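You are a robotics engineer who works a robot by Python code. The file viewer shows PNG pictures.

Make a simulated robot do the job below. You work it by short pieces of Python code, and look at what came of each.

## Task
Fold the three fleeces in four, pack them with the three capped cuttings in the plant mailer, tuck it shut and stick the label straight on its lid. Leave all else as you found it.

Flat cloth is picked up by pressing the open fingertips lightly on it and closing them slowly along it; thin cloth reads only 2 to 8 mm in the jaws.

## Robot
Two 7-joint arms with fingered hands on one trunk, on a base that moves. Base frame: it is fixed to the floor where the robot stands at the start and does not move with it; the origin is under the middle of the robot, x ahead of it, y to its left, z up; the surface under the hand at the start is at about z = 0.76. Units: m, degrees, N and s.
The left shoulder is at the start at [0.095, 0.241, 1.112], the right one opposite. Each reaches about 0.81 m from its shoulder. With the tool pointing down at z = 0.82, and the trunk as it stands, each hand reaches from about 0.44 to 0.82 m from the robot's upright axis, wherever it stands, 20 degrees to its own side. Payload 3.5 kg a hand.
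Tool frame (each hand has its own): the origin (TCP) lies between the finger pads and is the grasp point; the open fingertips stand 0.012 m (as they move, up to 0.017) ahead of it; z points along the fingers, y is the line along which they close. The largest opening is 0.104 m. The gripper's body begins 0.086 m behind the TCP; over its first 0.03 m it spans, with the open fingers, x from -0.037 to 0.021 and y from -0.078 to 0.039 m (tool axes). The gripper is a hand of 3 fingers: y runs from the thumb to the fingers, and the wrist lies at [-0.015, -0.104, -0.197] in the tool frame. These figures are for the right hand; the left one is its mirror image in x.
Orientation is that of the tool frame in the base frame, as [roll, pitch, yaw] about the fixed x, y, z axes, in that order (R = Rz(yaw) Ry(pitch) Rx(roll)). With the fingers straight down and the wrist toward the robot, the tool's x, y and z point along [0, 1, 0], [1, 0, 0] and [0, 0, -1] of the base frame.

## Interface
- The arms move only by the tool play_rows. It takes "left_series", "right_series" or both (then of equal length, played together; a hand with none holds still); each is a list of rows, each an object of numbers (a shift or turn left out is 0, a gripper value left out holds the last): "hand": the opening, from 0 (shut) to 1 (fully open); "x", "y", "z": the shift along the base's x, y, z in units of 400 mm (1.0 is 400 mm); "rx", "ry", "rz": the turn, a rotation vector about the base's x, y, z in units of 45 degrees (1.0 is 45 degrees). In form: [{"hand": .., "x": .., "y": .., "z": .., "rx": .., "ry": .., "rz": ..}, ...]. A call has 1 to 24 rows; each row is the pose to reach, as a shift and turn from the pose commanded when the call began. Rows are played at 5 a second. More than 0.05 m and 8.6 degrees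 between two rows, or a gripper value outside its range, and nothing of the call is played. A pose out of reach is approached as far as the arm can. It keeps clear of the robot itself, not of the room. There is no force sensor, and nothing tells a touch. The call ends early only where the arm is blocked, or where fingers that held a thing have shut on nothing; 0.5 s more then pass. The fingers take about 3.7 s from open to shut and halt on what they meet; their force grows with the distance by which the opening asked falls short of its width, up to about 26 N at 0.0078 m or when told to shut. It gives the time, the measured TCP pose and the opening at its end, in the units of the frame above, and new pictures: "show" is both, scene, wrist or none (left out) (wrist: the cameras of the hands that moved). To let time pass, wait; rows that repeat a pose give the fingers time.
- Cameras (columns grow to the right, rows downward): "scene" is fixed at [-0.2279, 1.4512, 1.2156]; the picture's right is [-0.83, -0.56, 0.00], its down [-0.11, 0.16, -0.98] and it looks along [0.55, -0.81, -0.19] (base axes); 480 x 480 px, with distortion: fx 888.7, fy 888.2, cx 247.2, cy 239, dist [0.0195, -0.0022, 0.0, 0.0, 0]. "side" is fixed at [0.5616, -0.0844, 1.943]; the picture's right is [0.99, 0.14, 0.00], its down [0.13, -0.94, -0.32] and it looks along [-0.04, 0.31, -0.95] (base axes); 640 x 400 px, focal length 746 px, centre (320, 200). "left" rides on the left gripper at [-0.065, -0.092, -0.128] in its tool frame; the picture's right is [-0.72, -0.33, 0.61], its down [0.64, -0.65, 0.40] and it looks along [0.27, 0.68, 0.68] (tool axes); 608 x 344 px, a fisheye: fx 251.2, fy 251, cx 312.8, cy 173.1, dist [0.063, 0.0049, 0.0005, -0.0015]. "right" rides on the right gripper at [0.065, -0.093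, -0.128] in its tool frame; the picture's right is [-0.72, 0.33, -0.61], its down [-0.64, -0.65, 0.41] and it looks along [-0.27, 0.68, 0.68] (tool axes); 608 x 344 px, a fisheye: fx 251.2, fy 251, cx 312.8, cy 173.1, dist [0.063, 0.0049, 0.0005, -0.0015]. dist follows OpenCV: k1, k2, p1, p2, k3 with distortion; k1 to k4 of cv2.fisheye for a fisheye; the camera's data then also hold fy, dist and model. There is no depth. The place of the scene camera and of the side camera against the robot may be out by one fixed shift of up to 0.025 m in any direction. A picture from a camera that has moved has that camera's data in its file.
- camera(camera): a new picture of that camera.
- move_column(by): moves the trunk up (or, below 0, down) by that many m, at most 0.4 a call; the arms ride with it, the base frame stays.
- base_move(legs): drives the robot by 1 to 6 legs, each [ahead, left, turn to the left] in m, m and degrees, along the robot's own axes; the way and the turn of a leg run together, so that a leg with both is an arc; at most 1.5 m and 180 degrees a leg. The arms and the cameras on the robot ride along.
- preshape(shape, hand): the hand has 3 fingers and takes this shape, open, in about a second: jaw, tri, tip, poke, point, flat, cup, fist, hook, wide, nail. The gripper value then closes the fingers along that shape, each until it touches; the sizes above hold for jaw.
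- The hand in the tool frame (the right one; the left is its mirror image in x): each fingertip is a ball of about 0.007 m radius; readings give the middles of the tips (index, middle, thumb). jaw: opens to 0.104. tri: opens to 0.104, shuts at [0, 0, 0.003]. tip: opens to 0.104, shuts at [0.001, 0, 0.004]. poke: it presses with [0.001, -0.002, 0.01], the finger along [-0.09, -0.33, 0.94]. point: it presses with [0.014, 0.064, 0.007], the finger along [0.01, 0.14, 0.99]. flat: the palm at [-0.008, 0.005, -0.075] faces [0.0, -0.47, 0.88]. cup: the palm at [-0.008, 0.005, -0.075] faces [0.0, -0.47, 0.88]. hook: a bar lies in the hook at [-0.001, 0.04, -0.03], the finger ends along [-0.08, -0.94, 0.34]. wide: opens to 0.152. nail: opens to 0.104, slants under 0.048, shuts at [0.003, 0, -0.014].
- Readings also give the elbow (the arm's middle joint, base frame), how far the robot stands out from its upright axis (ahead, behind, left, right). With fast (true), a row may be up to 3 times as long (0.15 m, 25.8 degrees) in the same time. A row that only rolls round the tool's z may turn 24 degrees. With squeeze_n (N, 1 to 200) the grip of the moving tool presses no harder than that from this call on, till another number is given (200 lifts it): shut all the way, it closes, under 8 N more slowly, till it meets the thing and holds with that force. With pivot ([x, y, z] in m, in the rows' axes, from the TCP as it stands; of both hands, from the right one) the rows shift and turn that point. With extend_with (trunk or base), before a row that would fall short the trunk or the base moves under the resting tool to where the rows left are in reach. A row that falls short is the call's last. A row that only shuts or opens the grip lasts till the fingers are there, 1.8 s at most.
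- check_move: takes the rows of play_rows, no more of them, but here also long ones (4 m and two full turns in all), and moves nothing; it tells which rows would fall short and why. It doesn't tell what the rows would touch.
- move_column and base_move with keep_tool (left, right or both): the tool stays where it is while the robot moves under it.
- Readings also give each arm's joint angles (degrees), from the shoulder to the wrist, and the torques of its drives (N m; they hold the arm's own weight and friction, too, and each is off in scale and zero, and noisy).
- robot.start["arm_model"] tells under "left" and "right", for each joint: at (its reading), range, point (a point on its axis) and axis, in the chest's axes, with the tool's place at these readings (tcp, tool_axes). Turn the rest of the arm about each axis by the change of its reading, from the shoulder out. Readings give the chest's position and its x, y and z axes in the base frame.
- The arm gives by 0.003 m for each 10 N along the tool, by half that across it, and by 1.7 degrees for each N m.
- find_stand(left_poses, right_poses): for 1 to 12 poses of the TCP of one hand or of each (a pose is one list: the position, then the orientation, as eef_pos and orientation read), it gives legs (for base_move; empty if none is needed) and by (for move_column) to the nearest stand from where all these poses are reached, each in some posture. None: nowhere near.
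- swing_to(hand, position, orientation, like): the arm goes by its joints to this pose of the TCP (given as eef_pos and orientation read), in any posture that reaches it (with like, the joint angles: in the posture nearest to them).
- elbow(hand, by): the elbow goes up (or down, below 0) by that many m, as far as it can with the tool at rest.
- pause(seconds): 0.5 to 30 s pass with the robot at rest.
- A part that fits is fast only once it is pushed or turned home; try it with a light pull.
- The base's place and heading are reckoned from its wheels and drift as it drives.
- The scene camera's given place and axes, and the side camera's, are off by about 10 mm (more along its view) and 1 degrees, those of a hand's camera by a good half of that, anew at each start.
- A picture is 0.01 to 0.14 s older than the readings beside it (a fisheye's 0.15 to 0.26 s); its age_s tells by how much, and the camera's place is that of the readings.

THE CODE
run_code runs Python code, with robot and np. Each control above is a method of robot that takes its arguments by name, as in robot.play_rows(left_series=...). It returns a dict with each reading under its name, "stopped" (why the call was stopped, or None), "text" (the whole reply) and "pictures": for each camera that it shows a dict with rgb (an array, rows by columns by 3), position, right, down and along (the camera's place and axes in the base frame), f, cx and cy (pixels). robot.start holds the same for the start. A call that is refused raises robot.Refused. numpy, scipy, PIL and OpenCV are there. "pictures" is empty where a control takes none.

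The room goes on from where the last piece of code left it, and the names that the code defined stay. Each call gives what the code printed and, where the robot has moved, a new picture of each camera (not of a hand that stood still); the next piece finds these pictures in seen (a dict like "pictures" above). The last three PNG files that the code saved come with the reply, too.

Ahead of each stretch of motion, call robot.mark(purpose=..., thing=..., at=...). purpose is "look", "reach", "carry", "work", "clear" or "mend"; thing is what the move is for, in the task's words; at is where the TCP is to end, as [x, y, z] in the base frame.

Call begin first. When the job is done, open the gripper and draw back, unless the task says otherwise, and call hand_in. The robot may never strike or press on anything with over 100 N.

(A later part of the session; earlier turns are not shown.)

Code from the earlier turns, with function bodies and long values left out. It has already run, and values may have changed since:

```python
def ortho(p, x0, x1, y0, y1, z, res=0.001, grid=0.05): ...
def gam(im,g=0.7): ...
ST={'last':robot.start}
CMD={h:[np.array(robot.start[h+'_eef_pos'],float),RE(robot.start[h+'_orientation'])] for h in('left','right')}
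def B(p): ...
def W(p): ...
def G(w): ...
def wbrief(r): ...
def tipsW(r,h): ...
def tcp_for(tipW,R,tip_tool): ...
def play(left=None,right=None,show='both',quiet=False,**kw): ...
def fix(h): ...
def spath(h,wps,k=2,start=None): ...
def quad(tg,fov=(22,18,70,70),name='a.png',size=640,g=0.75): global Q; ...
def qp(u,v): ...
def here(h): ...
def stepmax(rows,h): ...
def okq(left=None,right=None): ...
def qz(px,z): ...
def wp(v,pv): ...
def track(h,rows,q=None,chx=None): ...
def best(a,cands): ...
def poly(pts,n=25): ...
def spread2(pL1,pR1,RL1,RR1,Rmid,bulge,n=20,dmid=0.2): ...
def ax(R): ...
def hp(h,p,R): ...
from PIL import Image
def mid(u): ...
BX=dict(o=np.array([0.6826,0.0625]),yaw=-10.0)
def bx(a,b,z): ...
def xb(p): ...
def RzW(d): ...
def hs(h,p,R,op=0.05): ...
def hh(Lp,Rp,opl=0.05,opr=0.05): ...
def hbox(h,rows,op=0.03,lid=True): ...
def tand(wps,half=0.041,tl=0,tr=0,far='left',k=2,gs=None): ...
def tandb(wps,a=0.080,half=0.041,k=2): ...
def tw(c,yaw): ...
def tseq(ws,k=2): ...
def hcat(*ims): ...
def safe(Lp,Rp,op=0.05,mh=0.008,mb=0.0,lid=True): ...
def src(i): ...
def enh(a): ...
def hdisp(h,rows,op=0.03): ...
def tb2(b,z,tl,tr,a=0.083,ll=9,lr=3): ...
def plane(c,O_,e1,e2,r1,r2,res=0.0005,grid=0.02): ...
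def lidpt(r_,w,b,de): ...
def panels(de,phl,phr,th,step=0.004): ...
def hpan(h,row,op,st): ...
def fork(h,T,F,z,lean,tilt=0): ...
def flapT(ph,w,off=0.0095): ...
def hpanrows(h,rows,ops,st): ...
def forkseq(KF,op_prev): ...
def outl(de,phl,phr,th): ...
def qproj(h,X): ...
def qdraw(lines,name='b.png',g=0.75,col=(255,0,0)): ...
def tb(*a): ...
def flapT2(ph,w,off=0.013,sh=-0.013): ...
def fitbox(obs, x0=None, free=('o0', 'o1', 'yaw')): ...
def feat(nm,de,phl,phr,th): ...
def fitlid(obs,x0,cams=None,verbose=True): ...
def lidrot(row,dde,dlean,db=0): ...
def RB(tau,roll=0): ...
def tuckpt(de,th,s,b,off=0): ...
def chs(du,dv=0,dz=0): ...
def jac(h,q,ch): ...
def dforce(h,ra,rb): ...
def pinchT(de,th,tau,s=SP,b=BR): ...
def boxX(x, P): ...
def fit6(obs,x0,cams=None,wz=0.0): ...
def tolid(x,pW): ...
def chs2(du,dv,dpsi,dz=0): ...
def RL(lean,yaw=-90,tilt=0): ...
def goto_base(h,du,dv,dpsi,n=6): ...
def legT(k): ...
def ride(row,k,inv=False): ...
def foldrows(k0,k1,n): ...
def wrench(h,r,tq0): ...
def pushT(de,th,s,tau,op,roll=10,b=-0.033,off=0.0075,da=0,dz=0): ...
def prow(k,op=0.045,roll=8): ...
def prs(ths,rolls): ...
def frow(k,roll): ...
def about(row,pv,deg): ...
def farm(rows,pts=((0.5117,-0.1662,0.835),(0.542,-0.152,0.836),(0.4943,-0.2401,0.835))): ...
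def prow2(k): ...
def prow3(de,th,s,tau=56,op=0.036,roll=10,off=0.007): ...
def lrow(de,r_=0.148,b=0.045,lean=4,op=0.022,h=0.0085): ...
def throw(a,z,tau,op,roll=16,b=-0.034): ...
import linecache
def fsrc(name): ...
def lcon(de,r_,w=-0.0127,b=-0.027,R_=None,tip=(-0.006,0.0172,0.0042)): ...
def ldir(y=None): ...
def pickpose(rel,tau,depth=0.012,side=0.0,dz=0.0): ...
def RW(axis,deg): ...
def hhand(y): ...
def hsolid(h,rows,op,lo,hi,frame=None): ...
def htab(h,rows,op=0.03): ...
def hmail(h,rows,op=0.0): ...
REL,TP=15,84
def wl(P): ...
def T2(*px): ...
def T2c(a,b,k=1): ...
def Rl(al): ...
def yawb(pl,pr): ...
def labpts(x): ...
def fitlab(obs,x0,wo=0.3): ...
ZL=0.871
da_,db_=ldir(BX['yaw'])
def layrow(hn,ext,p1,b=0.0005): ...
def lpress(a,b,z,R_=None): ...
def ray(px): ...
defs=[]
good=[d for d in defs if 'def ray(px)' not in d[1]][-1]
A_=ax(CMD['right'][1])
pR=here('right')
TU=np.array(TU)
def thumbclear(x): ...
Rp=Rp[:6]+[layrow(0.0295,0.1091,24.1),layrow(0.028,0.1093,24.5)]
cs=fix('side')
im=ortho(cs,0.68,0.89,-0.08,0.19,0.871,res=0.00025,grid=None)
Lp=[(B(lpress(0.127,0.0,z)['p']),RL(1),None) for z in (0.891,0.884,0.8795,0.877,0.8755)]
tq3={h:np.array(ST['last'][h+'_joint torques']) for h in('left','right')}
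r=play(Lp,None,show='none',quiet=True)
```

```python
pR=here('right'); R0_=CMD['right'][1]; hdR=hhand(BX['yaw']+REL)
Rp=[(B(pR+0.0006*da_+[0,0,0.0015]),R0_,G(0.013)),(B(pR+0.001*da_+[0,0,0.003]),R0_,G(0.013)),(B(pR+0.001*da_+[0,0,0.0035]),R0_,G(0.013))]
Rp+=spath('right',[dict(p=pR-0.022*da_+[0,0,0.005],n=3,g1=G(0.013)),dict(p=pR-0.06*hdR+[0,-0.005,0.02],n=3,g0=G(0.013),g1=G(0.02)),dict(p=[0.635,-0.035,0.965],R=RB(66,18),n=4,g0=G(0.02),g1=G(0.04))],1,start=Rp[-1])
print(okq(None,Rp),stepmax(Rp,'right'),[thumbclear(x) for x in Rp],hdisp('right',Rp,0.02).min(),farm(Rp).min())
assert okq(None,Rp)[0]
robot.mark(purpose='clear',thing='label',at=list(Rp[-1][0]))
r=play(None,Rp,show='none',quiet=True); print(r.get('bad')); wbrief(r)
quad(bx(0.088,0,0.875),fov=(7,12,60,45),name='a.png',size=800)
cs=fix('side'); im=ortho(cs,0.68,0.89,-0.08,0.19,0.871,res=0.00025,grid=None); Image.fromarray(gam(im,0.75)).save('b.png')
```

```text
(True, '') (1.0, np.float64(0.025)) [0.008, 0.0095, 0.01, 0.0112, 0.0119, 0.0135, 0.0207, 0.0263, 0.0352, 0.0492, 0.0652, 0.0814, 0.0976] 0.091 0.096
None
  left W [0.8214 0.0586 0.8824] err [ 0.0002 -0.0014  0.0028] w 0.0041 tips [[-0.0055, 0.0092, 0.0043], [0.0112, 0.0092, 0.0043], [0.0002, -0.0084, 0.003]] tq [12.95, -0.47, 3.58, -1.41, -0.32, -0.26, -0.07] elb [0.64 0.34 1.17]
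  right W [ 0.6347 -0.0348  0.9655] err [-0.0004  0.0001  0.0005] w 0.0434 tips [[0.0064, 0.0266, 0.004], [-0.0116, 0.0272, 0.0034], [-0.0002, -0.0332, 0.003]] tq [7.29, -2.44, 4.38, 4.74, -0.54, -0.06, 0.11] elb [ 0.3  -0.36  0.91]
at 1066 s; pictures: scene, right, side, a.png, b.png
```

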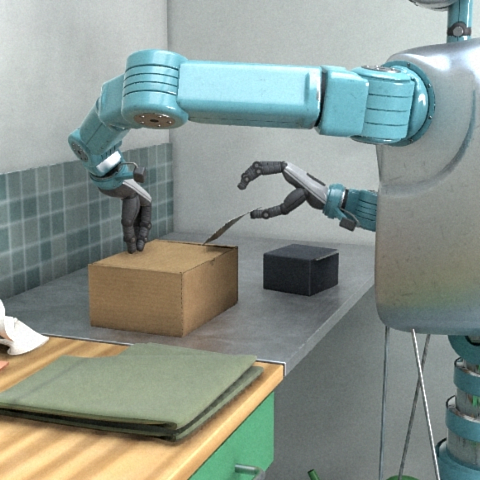

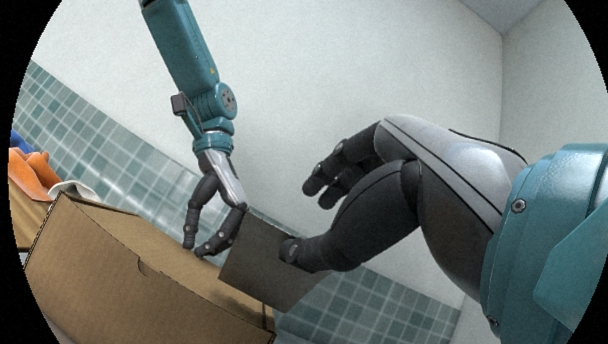

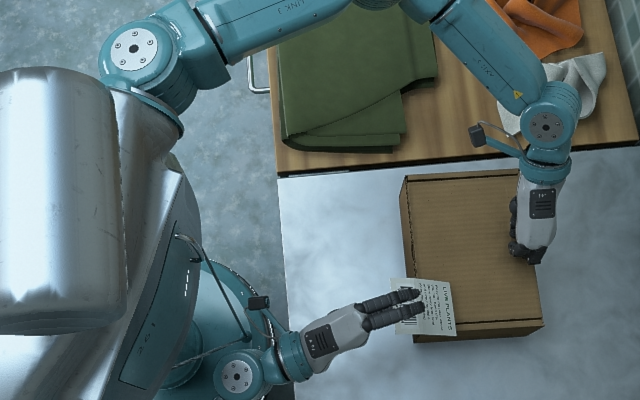

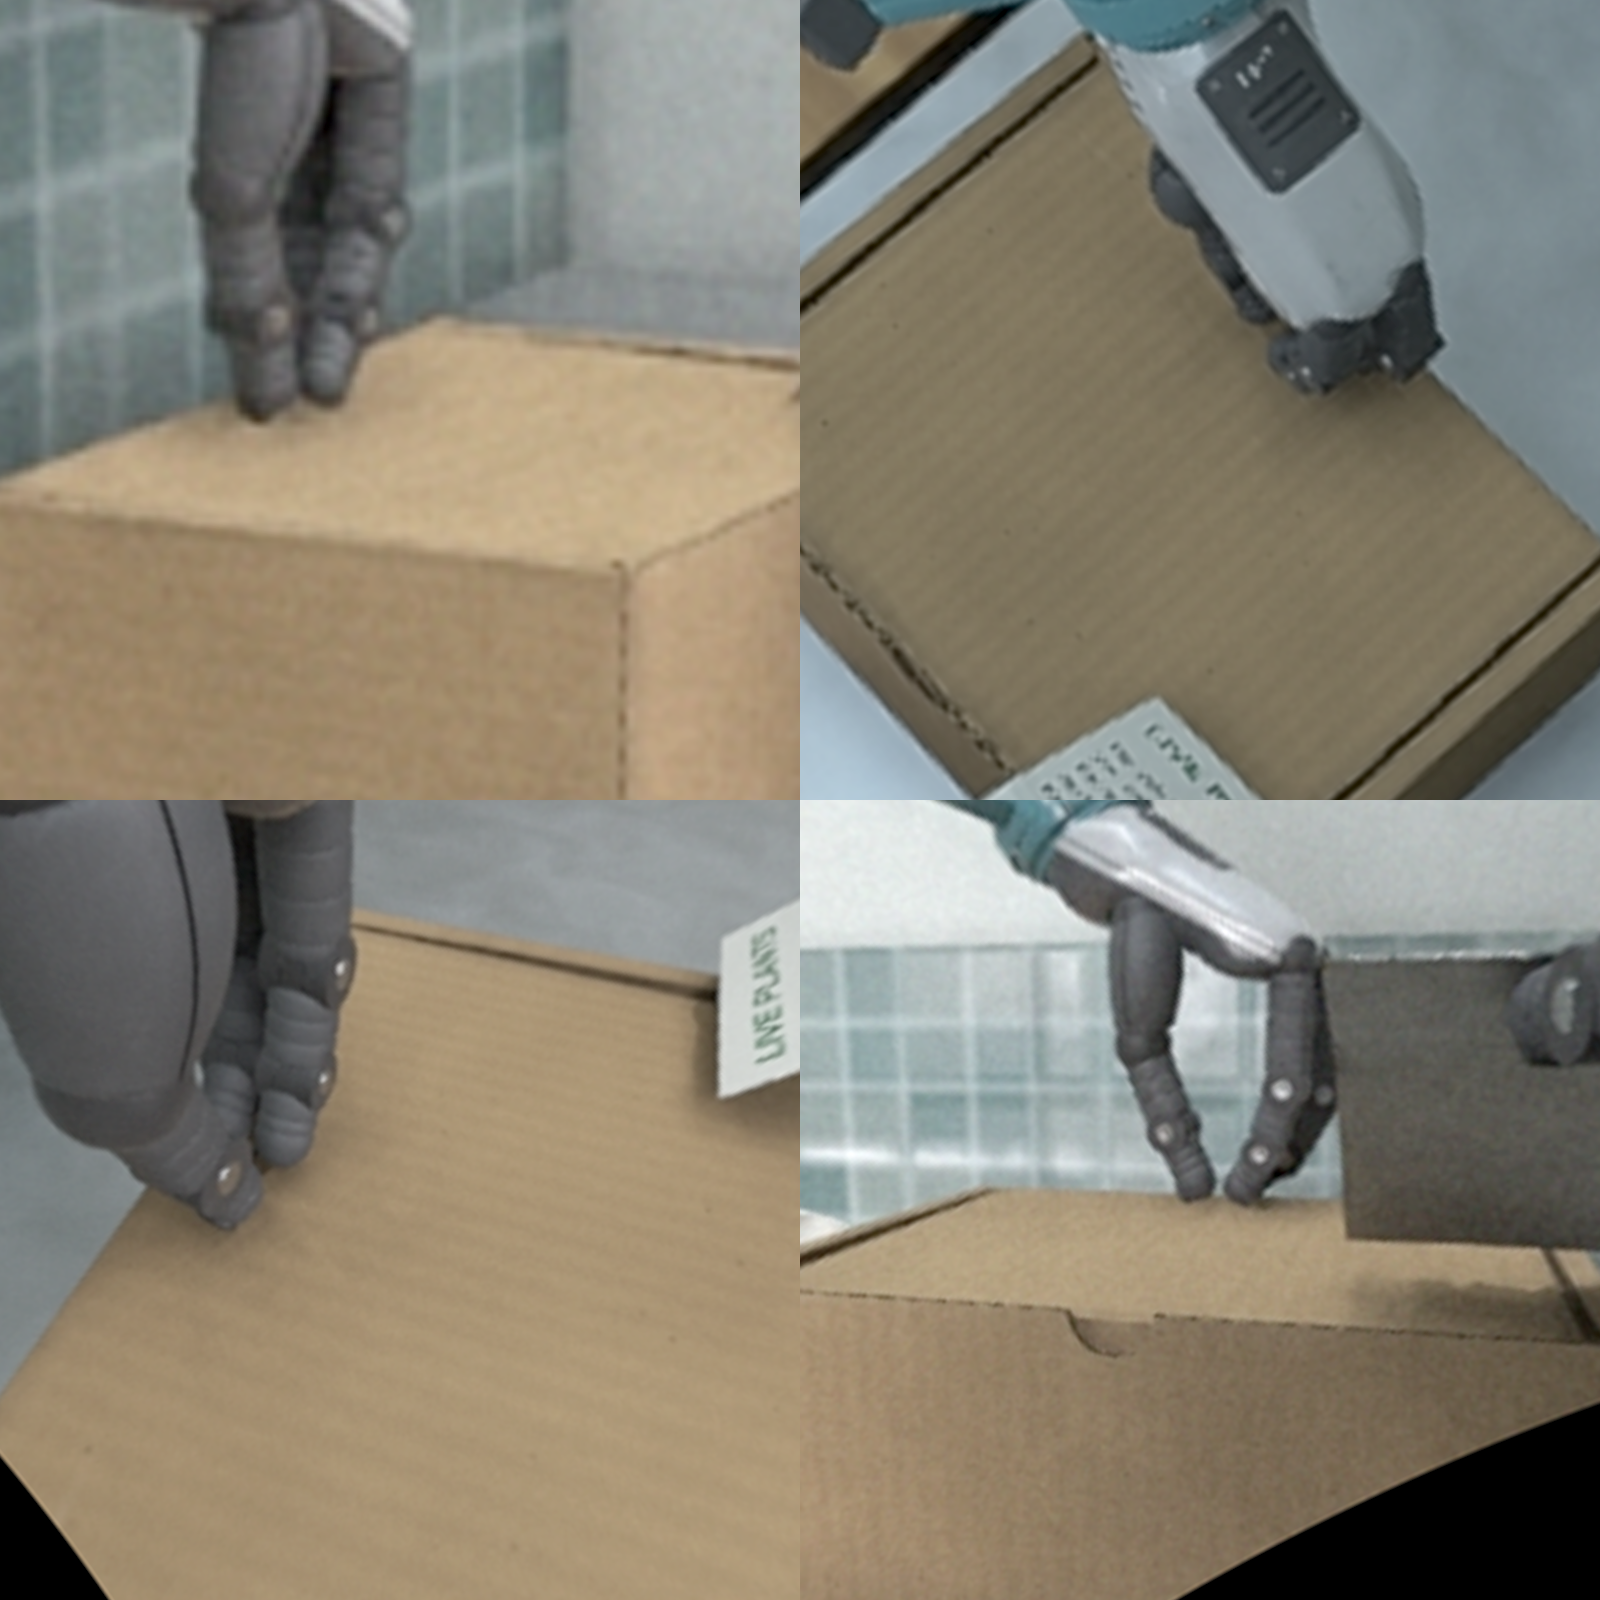

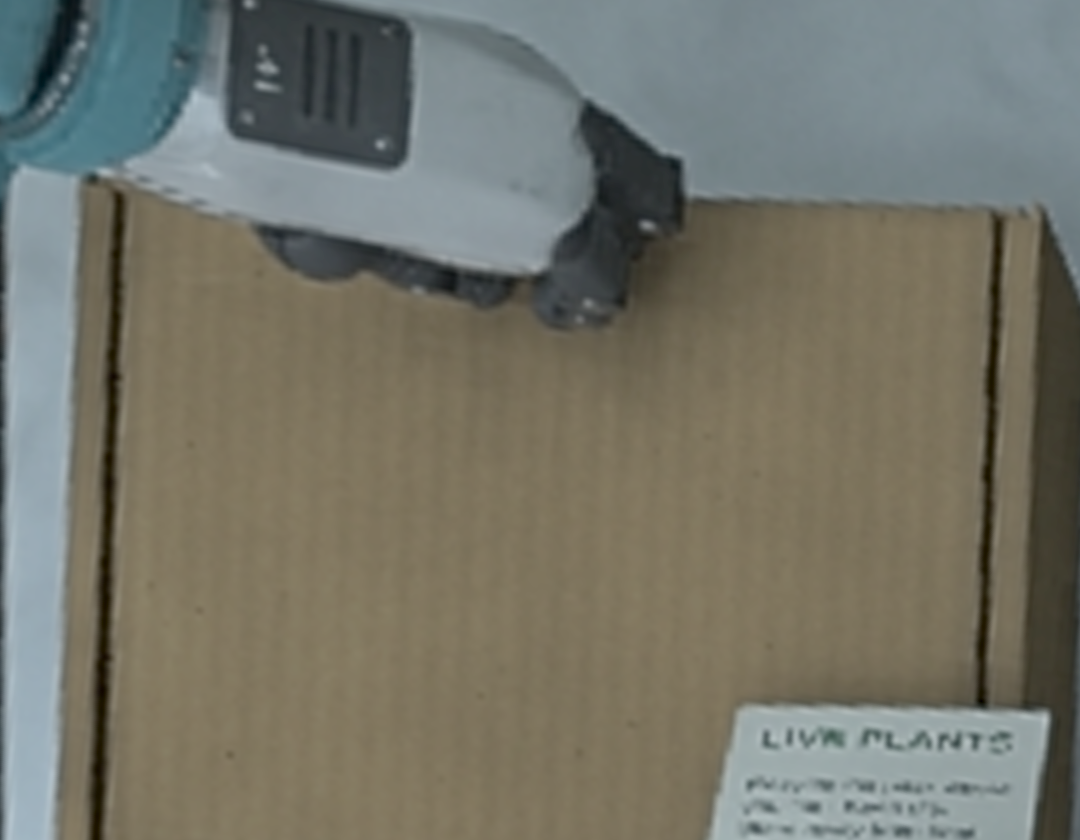

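```python
tp=tipsW(r,'right'); print(np.round(tp,4))
quad(tp[2]+[0.035,0,-0.015],fov=(5.5,9,40,50),name='a.png',size=900)
quad(tp[2]+[0.005,0,0.003],fov=(2.2,5,20,18),name='b.png',size=700)
print(r['text'])
```

```text
[[ 0.6475 -0.0278  0.989 ]
 [ 0.6517 -0.0453  0.9875]
 [ 0.6237 -0.0338  0.934 ]]
time_s: 1064.7
left_eef_pos: [0.7701, 0.226, 0.8824]
left_orientation: [179.9, -0.9, 11.4]
left_width: 0.0041
left_shape: jaw
left_fingertips: [[-0.0055, 0.0092, 0.0043], [0.0112, 0.0092, 0.0043], [0.0002, -0.0084, 0.003]]
left_joint angles: [108.4, 46.5, -118.2, 75.8, -44.1, 46.6, 116.9]
left_joint torques: [12.95, -0.47, 3.58, -1.41, -0.32, -0.26, -0.07]
left_elbow: [0.528, 0.458, 1.168]
right_eef_pos: [0.6086, 0.0936, 0.9655]
right_orientation: [113.2, -7.1, 117.5]
right_width: 0.0434
right_shape: jaw
right_fingertips: [[0.0064, 0.0266, 0.004], [-0.0116, 0.0272, 0.0034], [-0.0002, -0.0332, 0.003]]
right_joint angles: [45.0, 21.6, -82.2, 120.6, -60.4, -53.8, 93.2]
right_joint torques: [7.29, -2.44, 4.38, 4.74, -0.54, -0.06, 0.11]
right_elbow: [0.356, -0.292, 0.913]
right joints allow a turn about the tool's z of: [30.0, -180.0]
trunk travel left (down, up): [-0.246, 0.508]
robot x, y, heading: [0.1553, 0.0665, -8.9]
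stands out: [0.62, 0.24, 0.51, 0.38]
chest position: [0.2182, 0.0586, 1.1524]
chest axes: [[0.9733, -0.1498, -0.1739], [0.1522, 0.9884, 0.0002], [0.1719, -0.0266, 0.9848]]
at 1066 s; pictures: a.png, b.png
```

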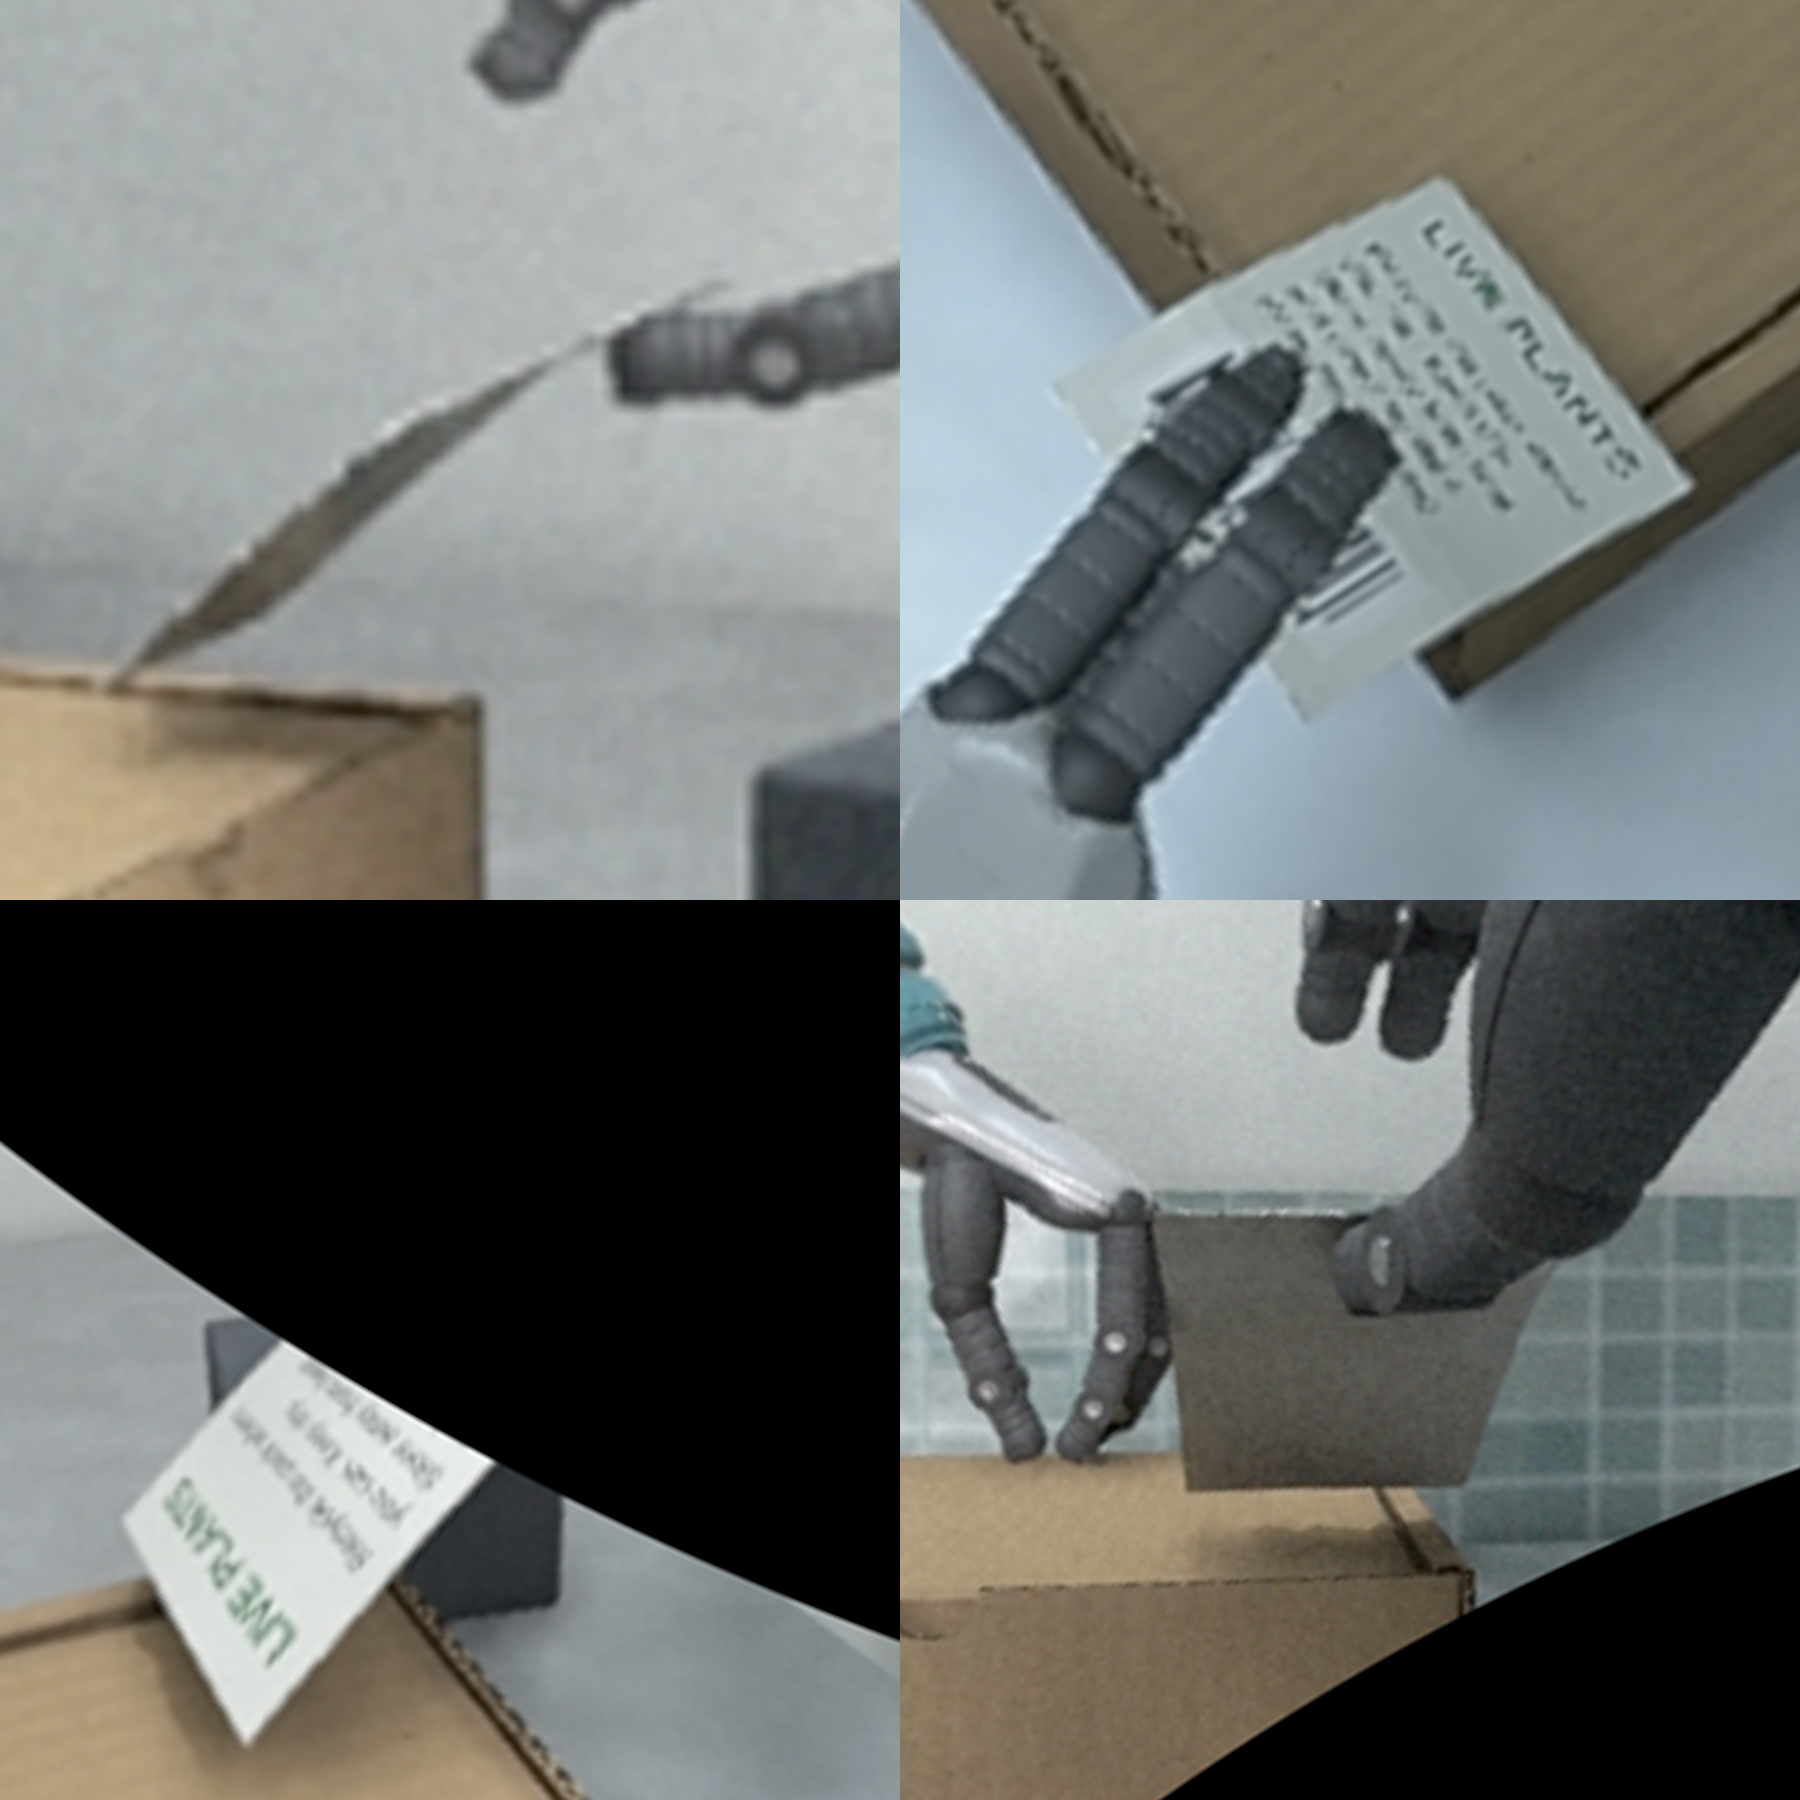

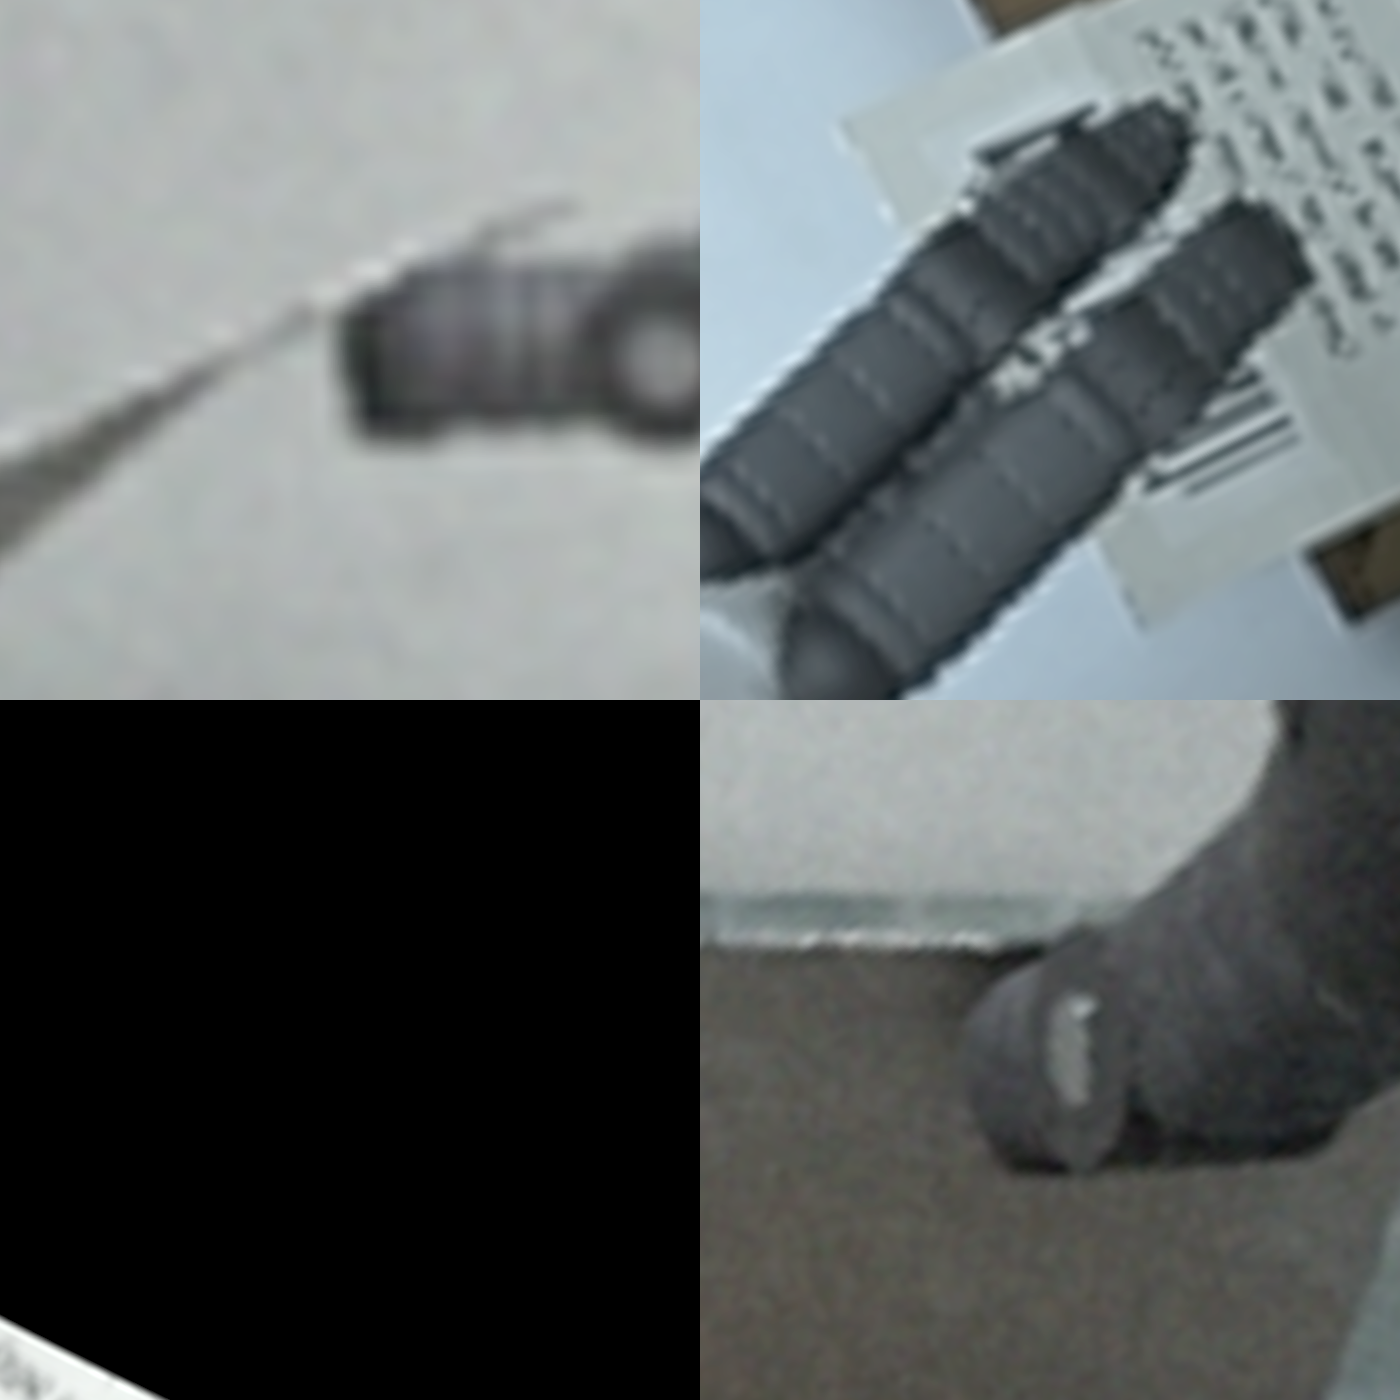

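```python
quad(tp[2]+[0.035,0,-0.015],fov=(5.5,9,40,50),name='a.png',size=900)
obsL=[('FL',(1441,175)),('FR',(1695,485)),('NL',(1052,385)),('NR',(1305,722)),('KL',(1205,289)),('KR',(1445,630)),
('FL',(246,1746)),('FR',(121,1520)),('NL',(1153,1215)),('FL',(1187,1492)),('FR',(1467,1481)),('FL',(105,690)),('NR',(728,284))]
yl=fitlab(obsL,[0.62,-0.034,0.945,0,0,30,44,44,0.0768,0.1146])
LPt=labpts(yl); print({k:v.round(4) for k,v in LPt.items()})
qdraw([[xb(LPt[k]) for k in('NL','KL','ML','FL','FR','MR','KR','NR','NL')]],'a.png')
quad([0.75,0.05,0.84],fov=(12,17,110,80),name='b.png',size=900)
```

```text
near mid [-0.0723 -0.0963  0.9445] yaw -0.97±0.19 roll 0.03±0.25 pitches [28.7 39.5 39.5] size [0.0761 0.1115] offs [ 1.7 -0.1 -1.1  0.3 -1.7  2.2 -0.1  0.6] rms 0.87
{'NL': array([0.6222, 0.0043, 0.9445]), 'NR': array([ 0.6209, -0.0718,  0.9445]), 'KL': array([0.6548, 0.0038, 0.9267]), 'KR': array([ 0.6535, -0.0724,  0.9267]), 'ML': array([0.6835, 0.0033, 0.9031]), 'MR': array([ 0.6822, -0.0728,  0.903 ]), 'FL': array([0.7122, 0.0028, 0.8794]), 'FR': array([ 0.7109, -0.0733,  0.8794])}
at 1066 s; pictures: a.png, b.png
```

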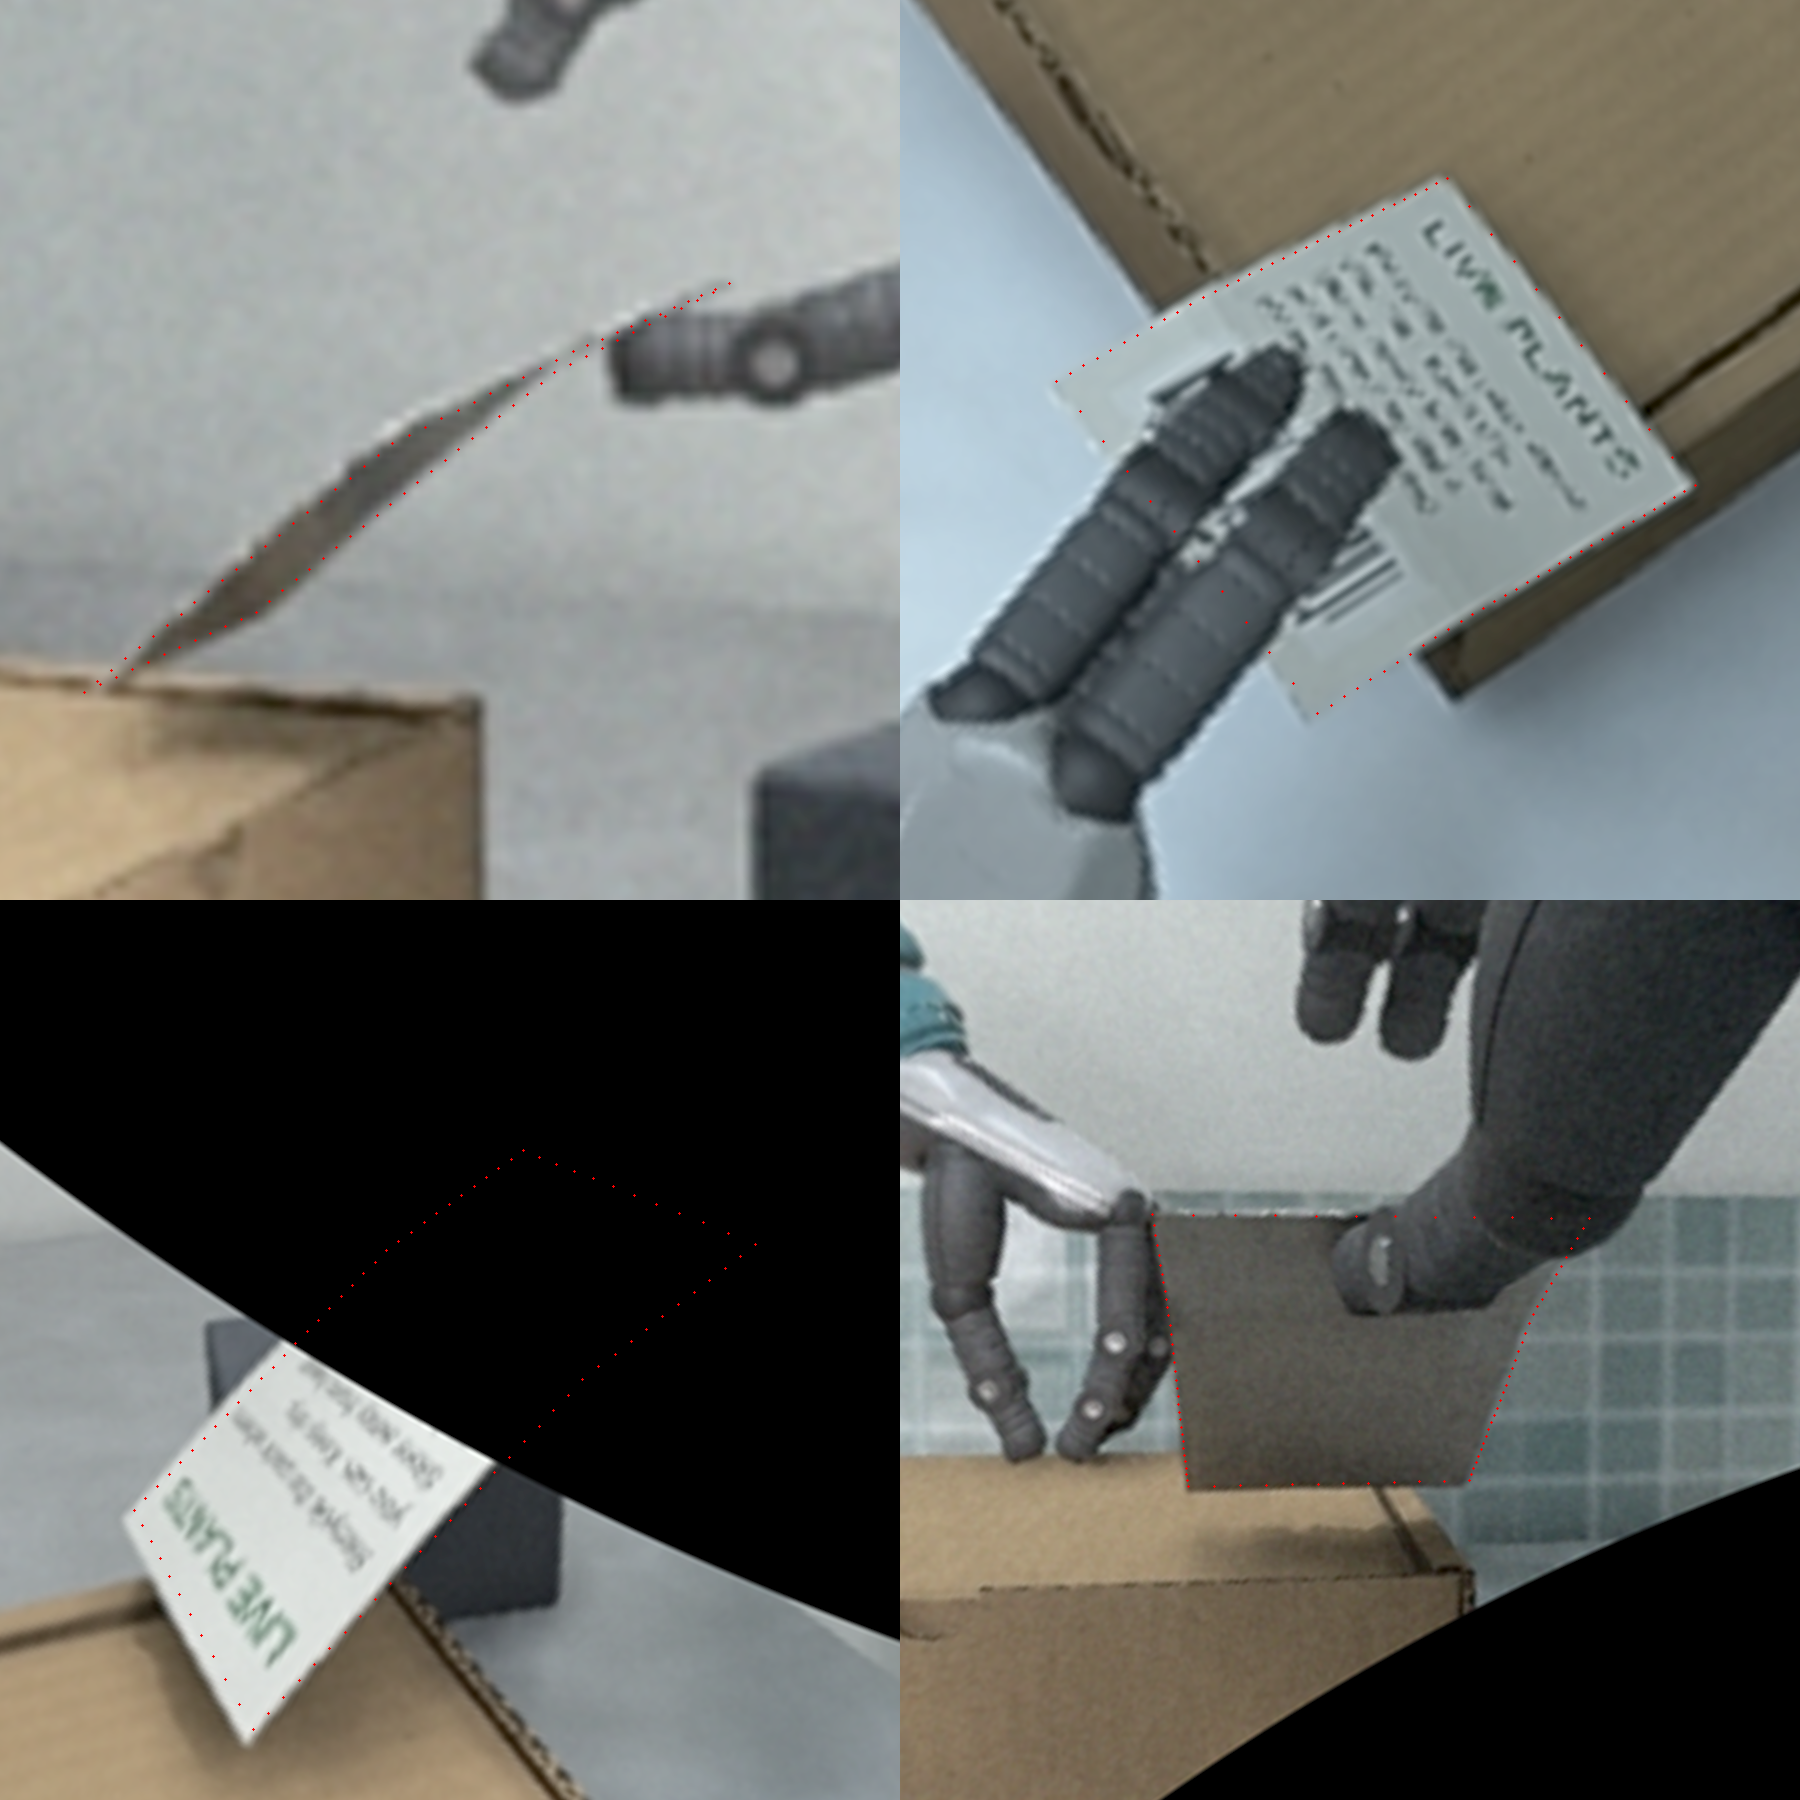

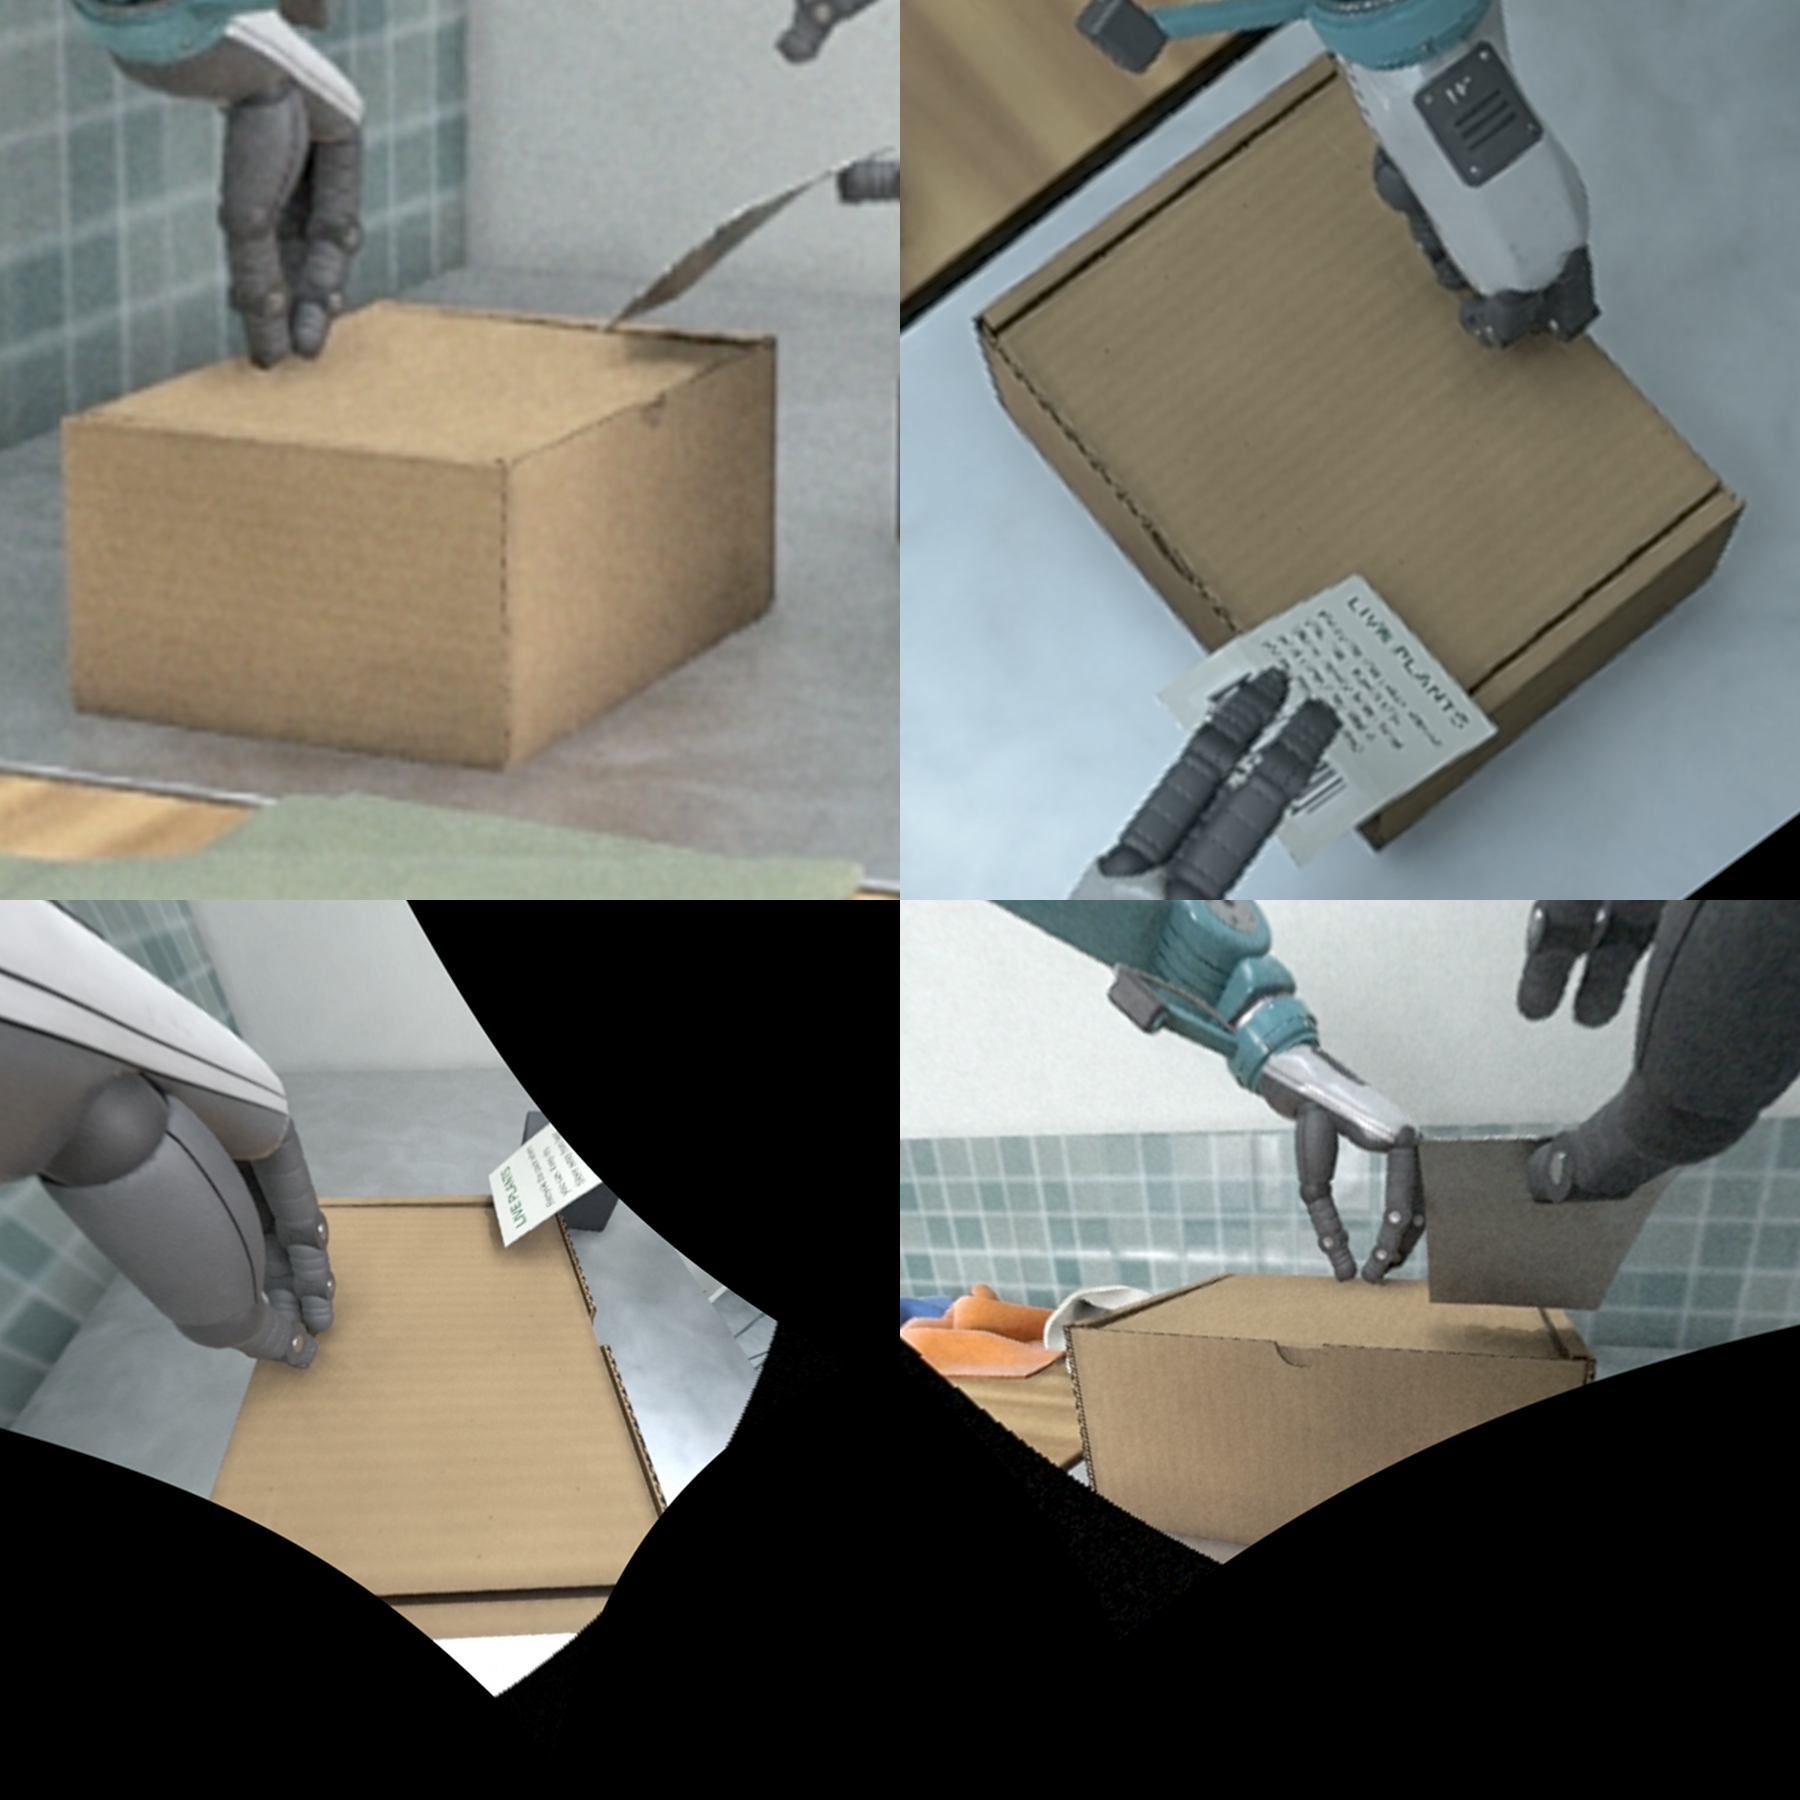

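```python
obs=[('FLt',(508,462)),('FLb',(508,768)),('FRt',(776,338)),('FRb',(773,604)),('BLt',(63,420)),('BLb',(76,709)),('FLt',(975,320)),('BRt',(1746,502)),('FRb',(1378,852)),('FLt',(1064,1326)),('FRt',(1595,1357))]
xf=fit6(obs,np.array([0.67,0.054,-2,90,90,90,90,0,0,0.]),None,wz=3)
cl,hl_,hr,mr=qz((992,333),0.869),qz((1337,68),0.871),qz((1718,487),0.871),qz((1475,692),0.87)
ang=lambda p,q: round(float(np.degrees(np.arctan2(*((p-q)[[1,0]])))),2)
print('lid sides',ang(hl_,cl),ang(hr,mr),'front',yawb(qz((1000,350),0.871),qz((1232,625),0.871)))
print('label far/near (side)',yawb(qz((1357,574),0.8794),qz((1498,733),0.8794)),yawb(qz((1156,694),0.9445),qz((1298,864),0.9445)))
print(cl,hl_,hr)
```

```text
None o [0.6679 0.0552] yaw -1.8 de 90.0 ph 90 90 th 90.0 z -0.0001 roll -0.1 pitch 0.1 rms 1.37 corner z [np.float64(-0.0), np.float64(0.0), np.float64(-0.0), np.float64(-0.0)]
lid sides -2.04 -1.44 front (np.float64(-2.15), np.float64(0.1385), np.float64(0.0))
label far/near (side) (np.float64(-1.32), np.float64(0.0777), np.float64(0.0)) (np.float64(-1.97), np.float64(0.0752), np.float64(0.0))
[0.6741 0.1675 0.869 ] [0.8434 0.1615 0.871 ] [ 0.8354 -0.0594  0.871 ]
at 1066 s; pictures: none, as the robot has not moved
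```

```python
BX['o']=np.array([0.6685,0.0552]); BX['yaw']=-1.85; ZL=0.870; da_,db_=ldir(BX['yaw'])
Rh=CMD['right'][1]; Kw=(LPt['KL']+LPt['KR'])/2+[0.0005,0,0]; Ktool=ax(Rh)@(Kw-here('right')); P10=yl[5]
Rfix=RW([0,0,1],-0.55)*Rh
def krow(h,a,p1,b=0.0):
    R_=RW(db_,p1-P10)*Rfix
    return (B(tcp_for(bx(a,b,ZL+h),R_,Ktool)),R_,None)
k1=krow(0.072,0.03,P10,-0.05); k2=krow(0.066,0.083,P10,-0.002)
Ra=spath('right',[dict(p=W(k1[0]),R=k1[1],n=3),dict(p=W(k2[0]),R=k2[1],n=3)],1)
Rb=[krow(*x) for x in ((0.057,0.085,P10),(0.0486,0.085,P10),(0.040,0.0792,30),(0.030,0.074,34),(0.020,0.0705,40),(0.011,0.0686,46),(0.005,0.068,50),(0.003,0.0679,52))]
Rp=Ra+Rb
Lp=spath('left',[dict(p=here('left')+[0.002,0.002,0.02],n=3),dict(**lpress(0.158,0.012,0.918,RL(-1)),n=3),dict(**lpress(0.154,0.008,0.916,RL(-1)),n=3),dict(**lpress(0.129,0.0,0.897,RL(-2)),n=5)],1)
print(len(Lp),len(Rp),okq(Lp,Rp),stepmax(Rp,'right'),hh(Lp,Rp,0.004,0.045),hmail('right',Rp,0.045),hdisp('right',Rp,0.04).min(),farm(Rp).min(),sep='\n')
th_tool=np.array(ST['last']['right_fingertips'][2])
print([xb(W(x[0])+th_tool@ax(x[1])).round(3) for x in Rb[3:]],track('right',Rp)[-1][0].round(0))
Lq=[(B(lpress(0.129,0,0.874,RL(-2))['p']),RL(-2),None)]; print(hh(Lq,Rp[-1:],0.004,0.045))
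```

```text
14
14
(True, '')
(6.0, np.float64(0.024))
[0.138 0.122 0.105 0.085 0.065 0.047 0.045 0.043 0.046 0.042 0.034 0.024
 0.015 0.01 ]
[0.066 0.067 0.067 0.064 0.062 0.06  0.051 0.043 0.035 0.029 0.024 0.019
 0.014 0.013]
0.103
0.118
[array([ 0.044, -0.   ,  0.91 ]), array([ 0.042, -0.   ,  0.903]), array([ 0.042, -0.   ,  0.897]), array([ 0.042, -0.   ,  0.892]), array([ 0.043, -0.   ,  0.891])] [ 55.  -2. -79.  94. -26. -56.  82.]
[0.009]
at 1066 s; pictures: scene, side
```

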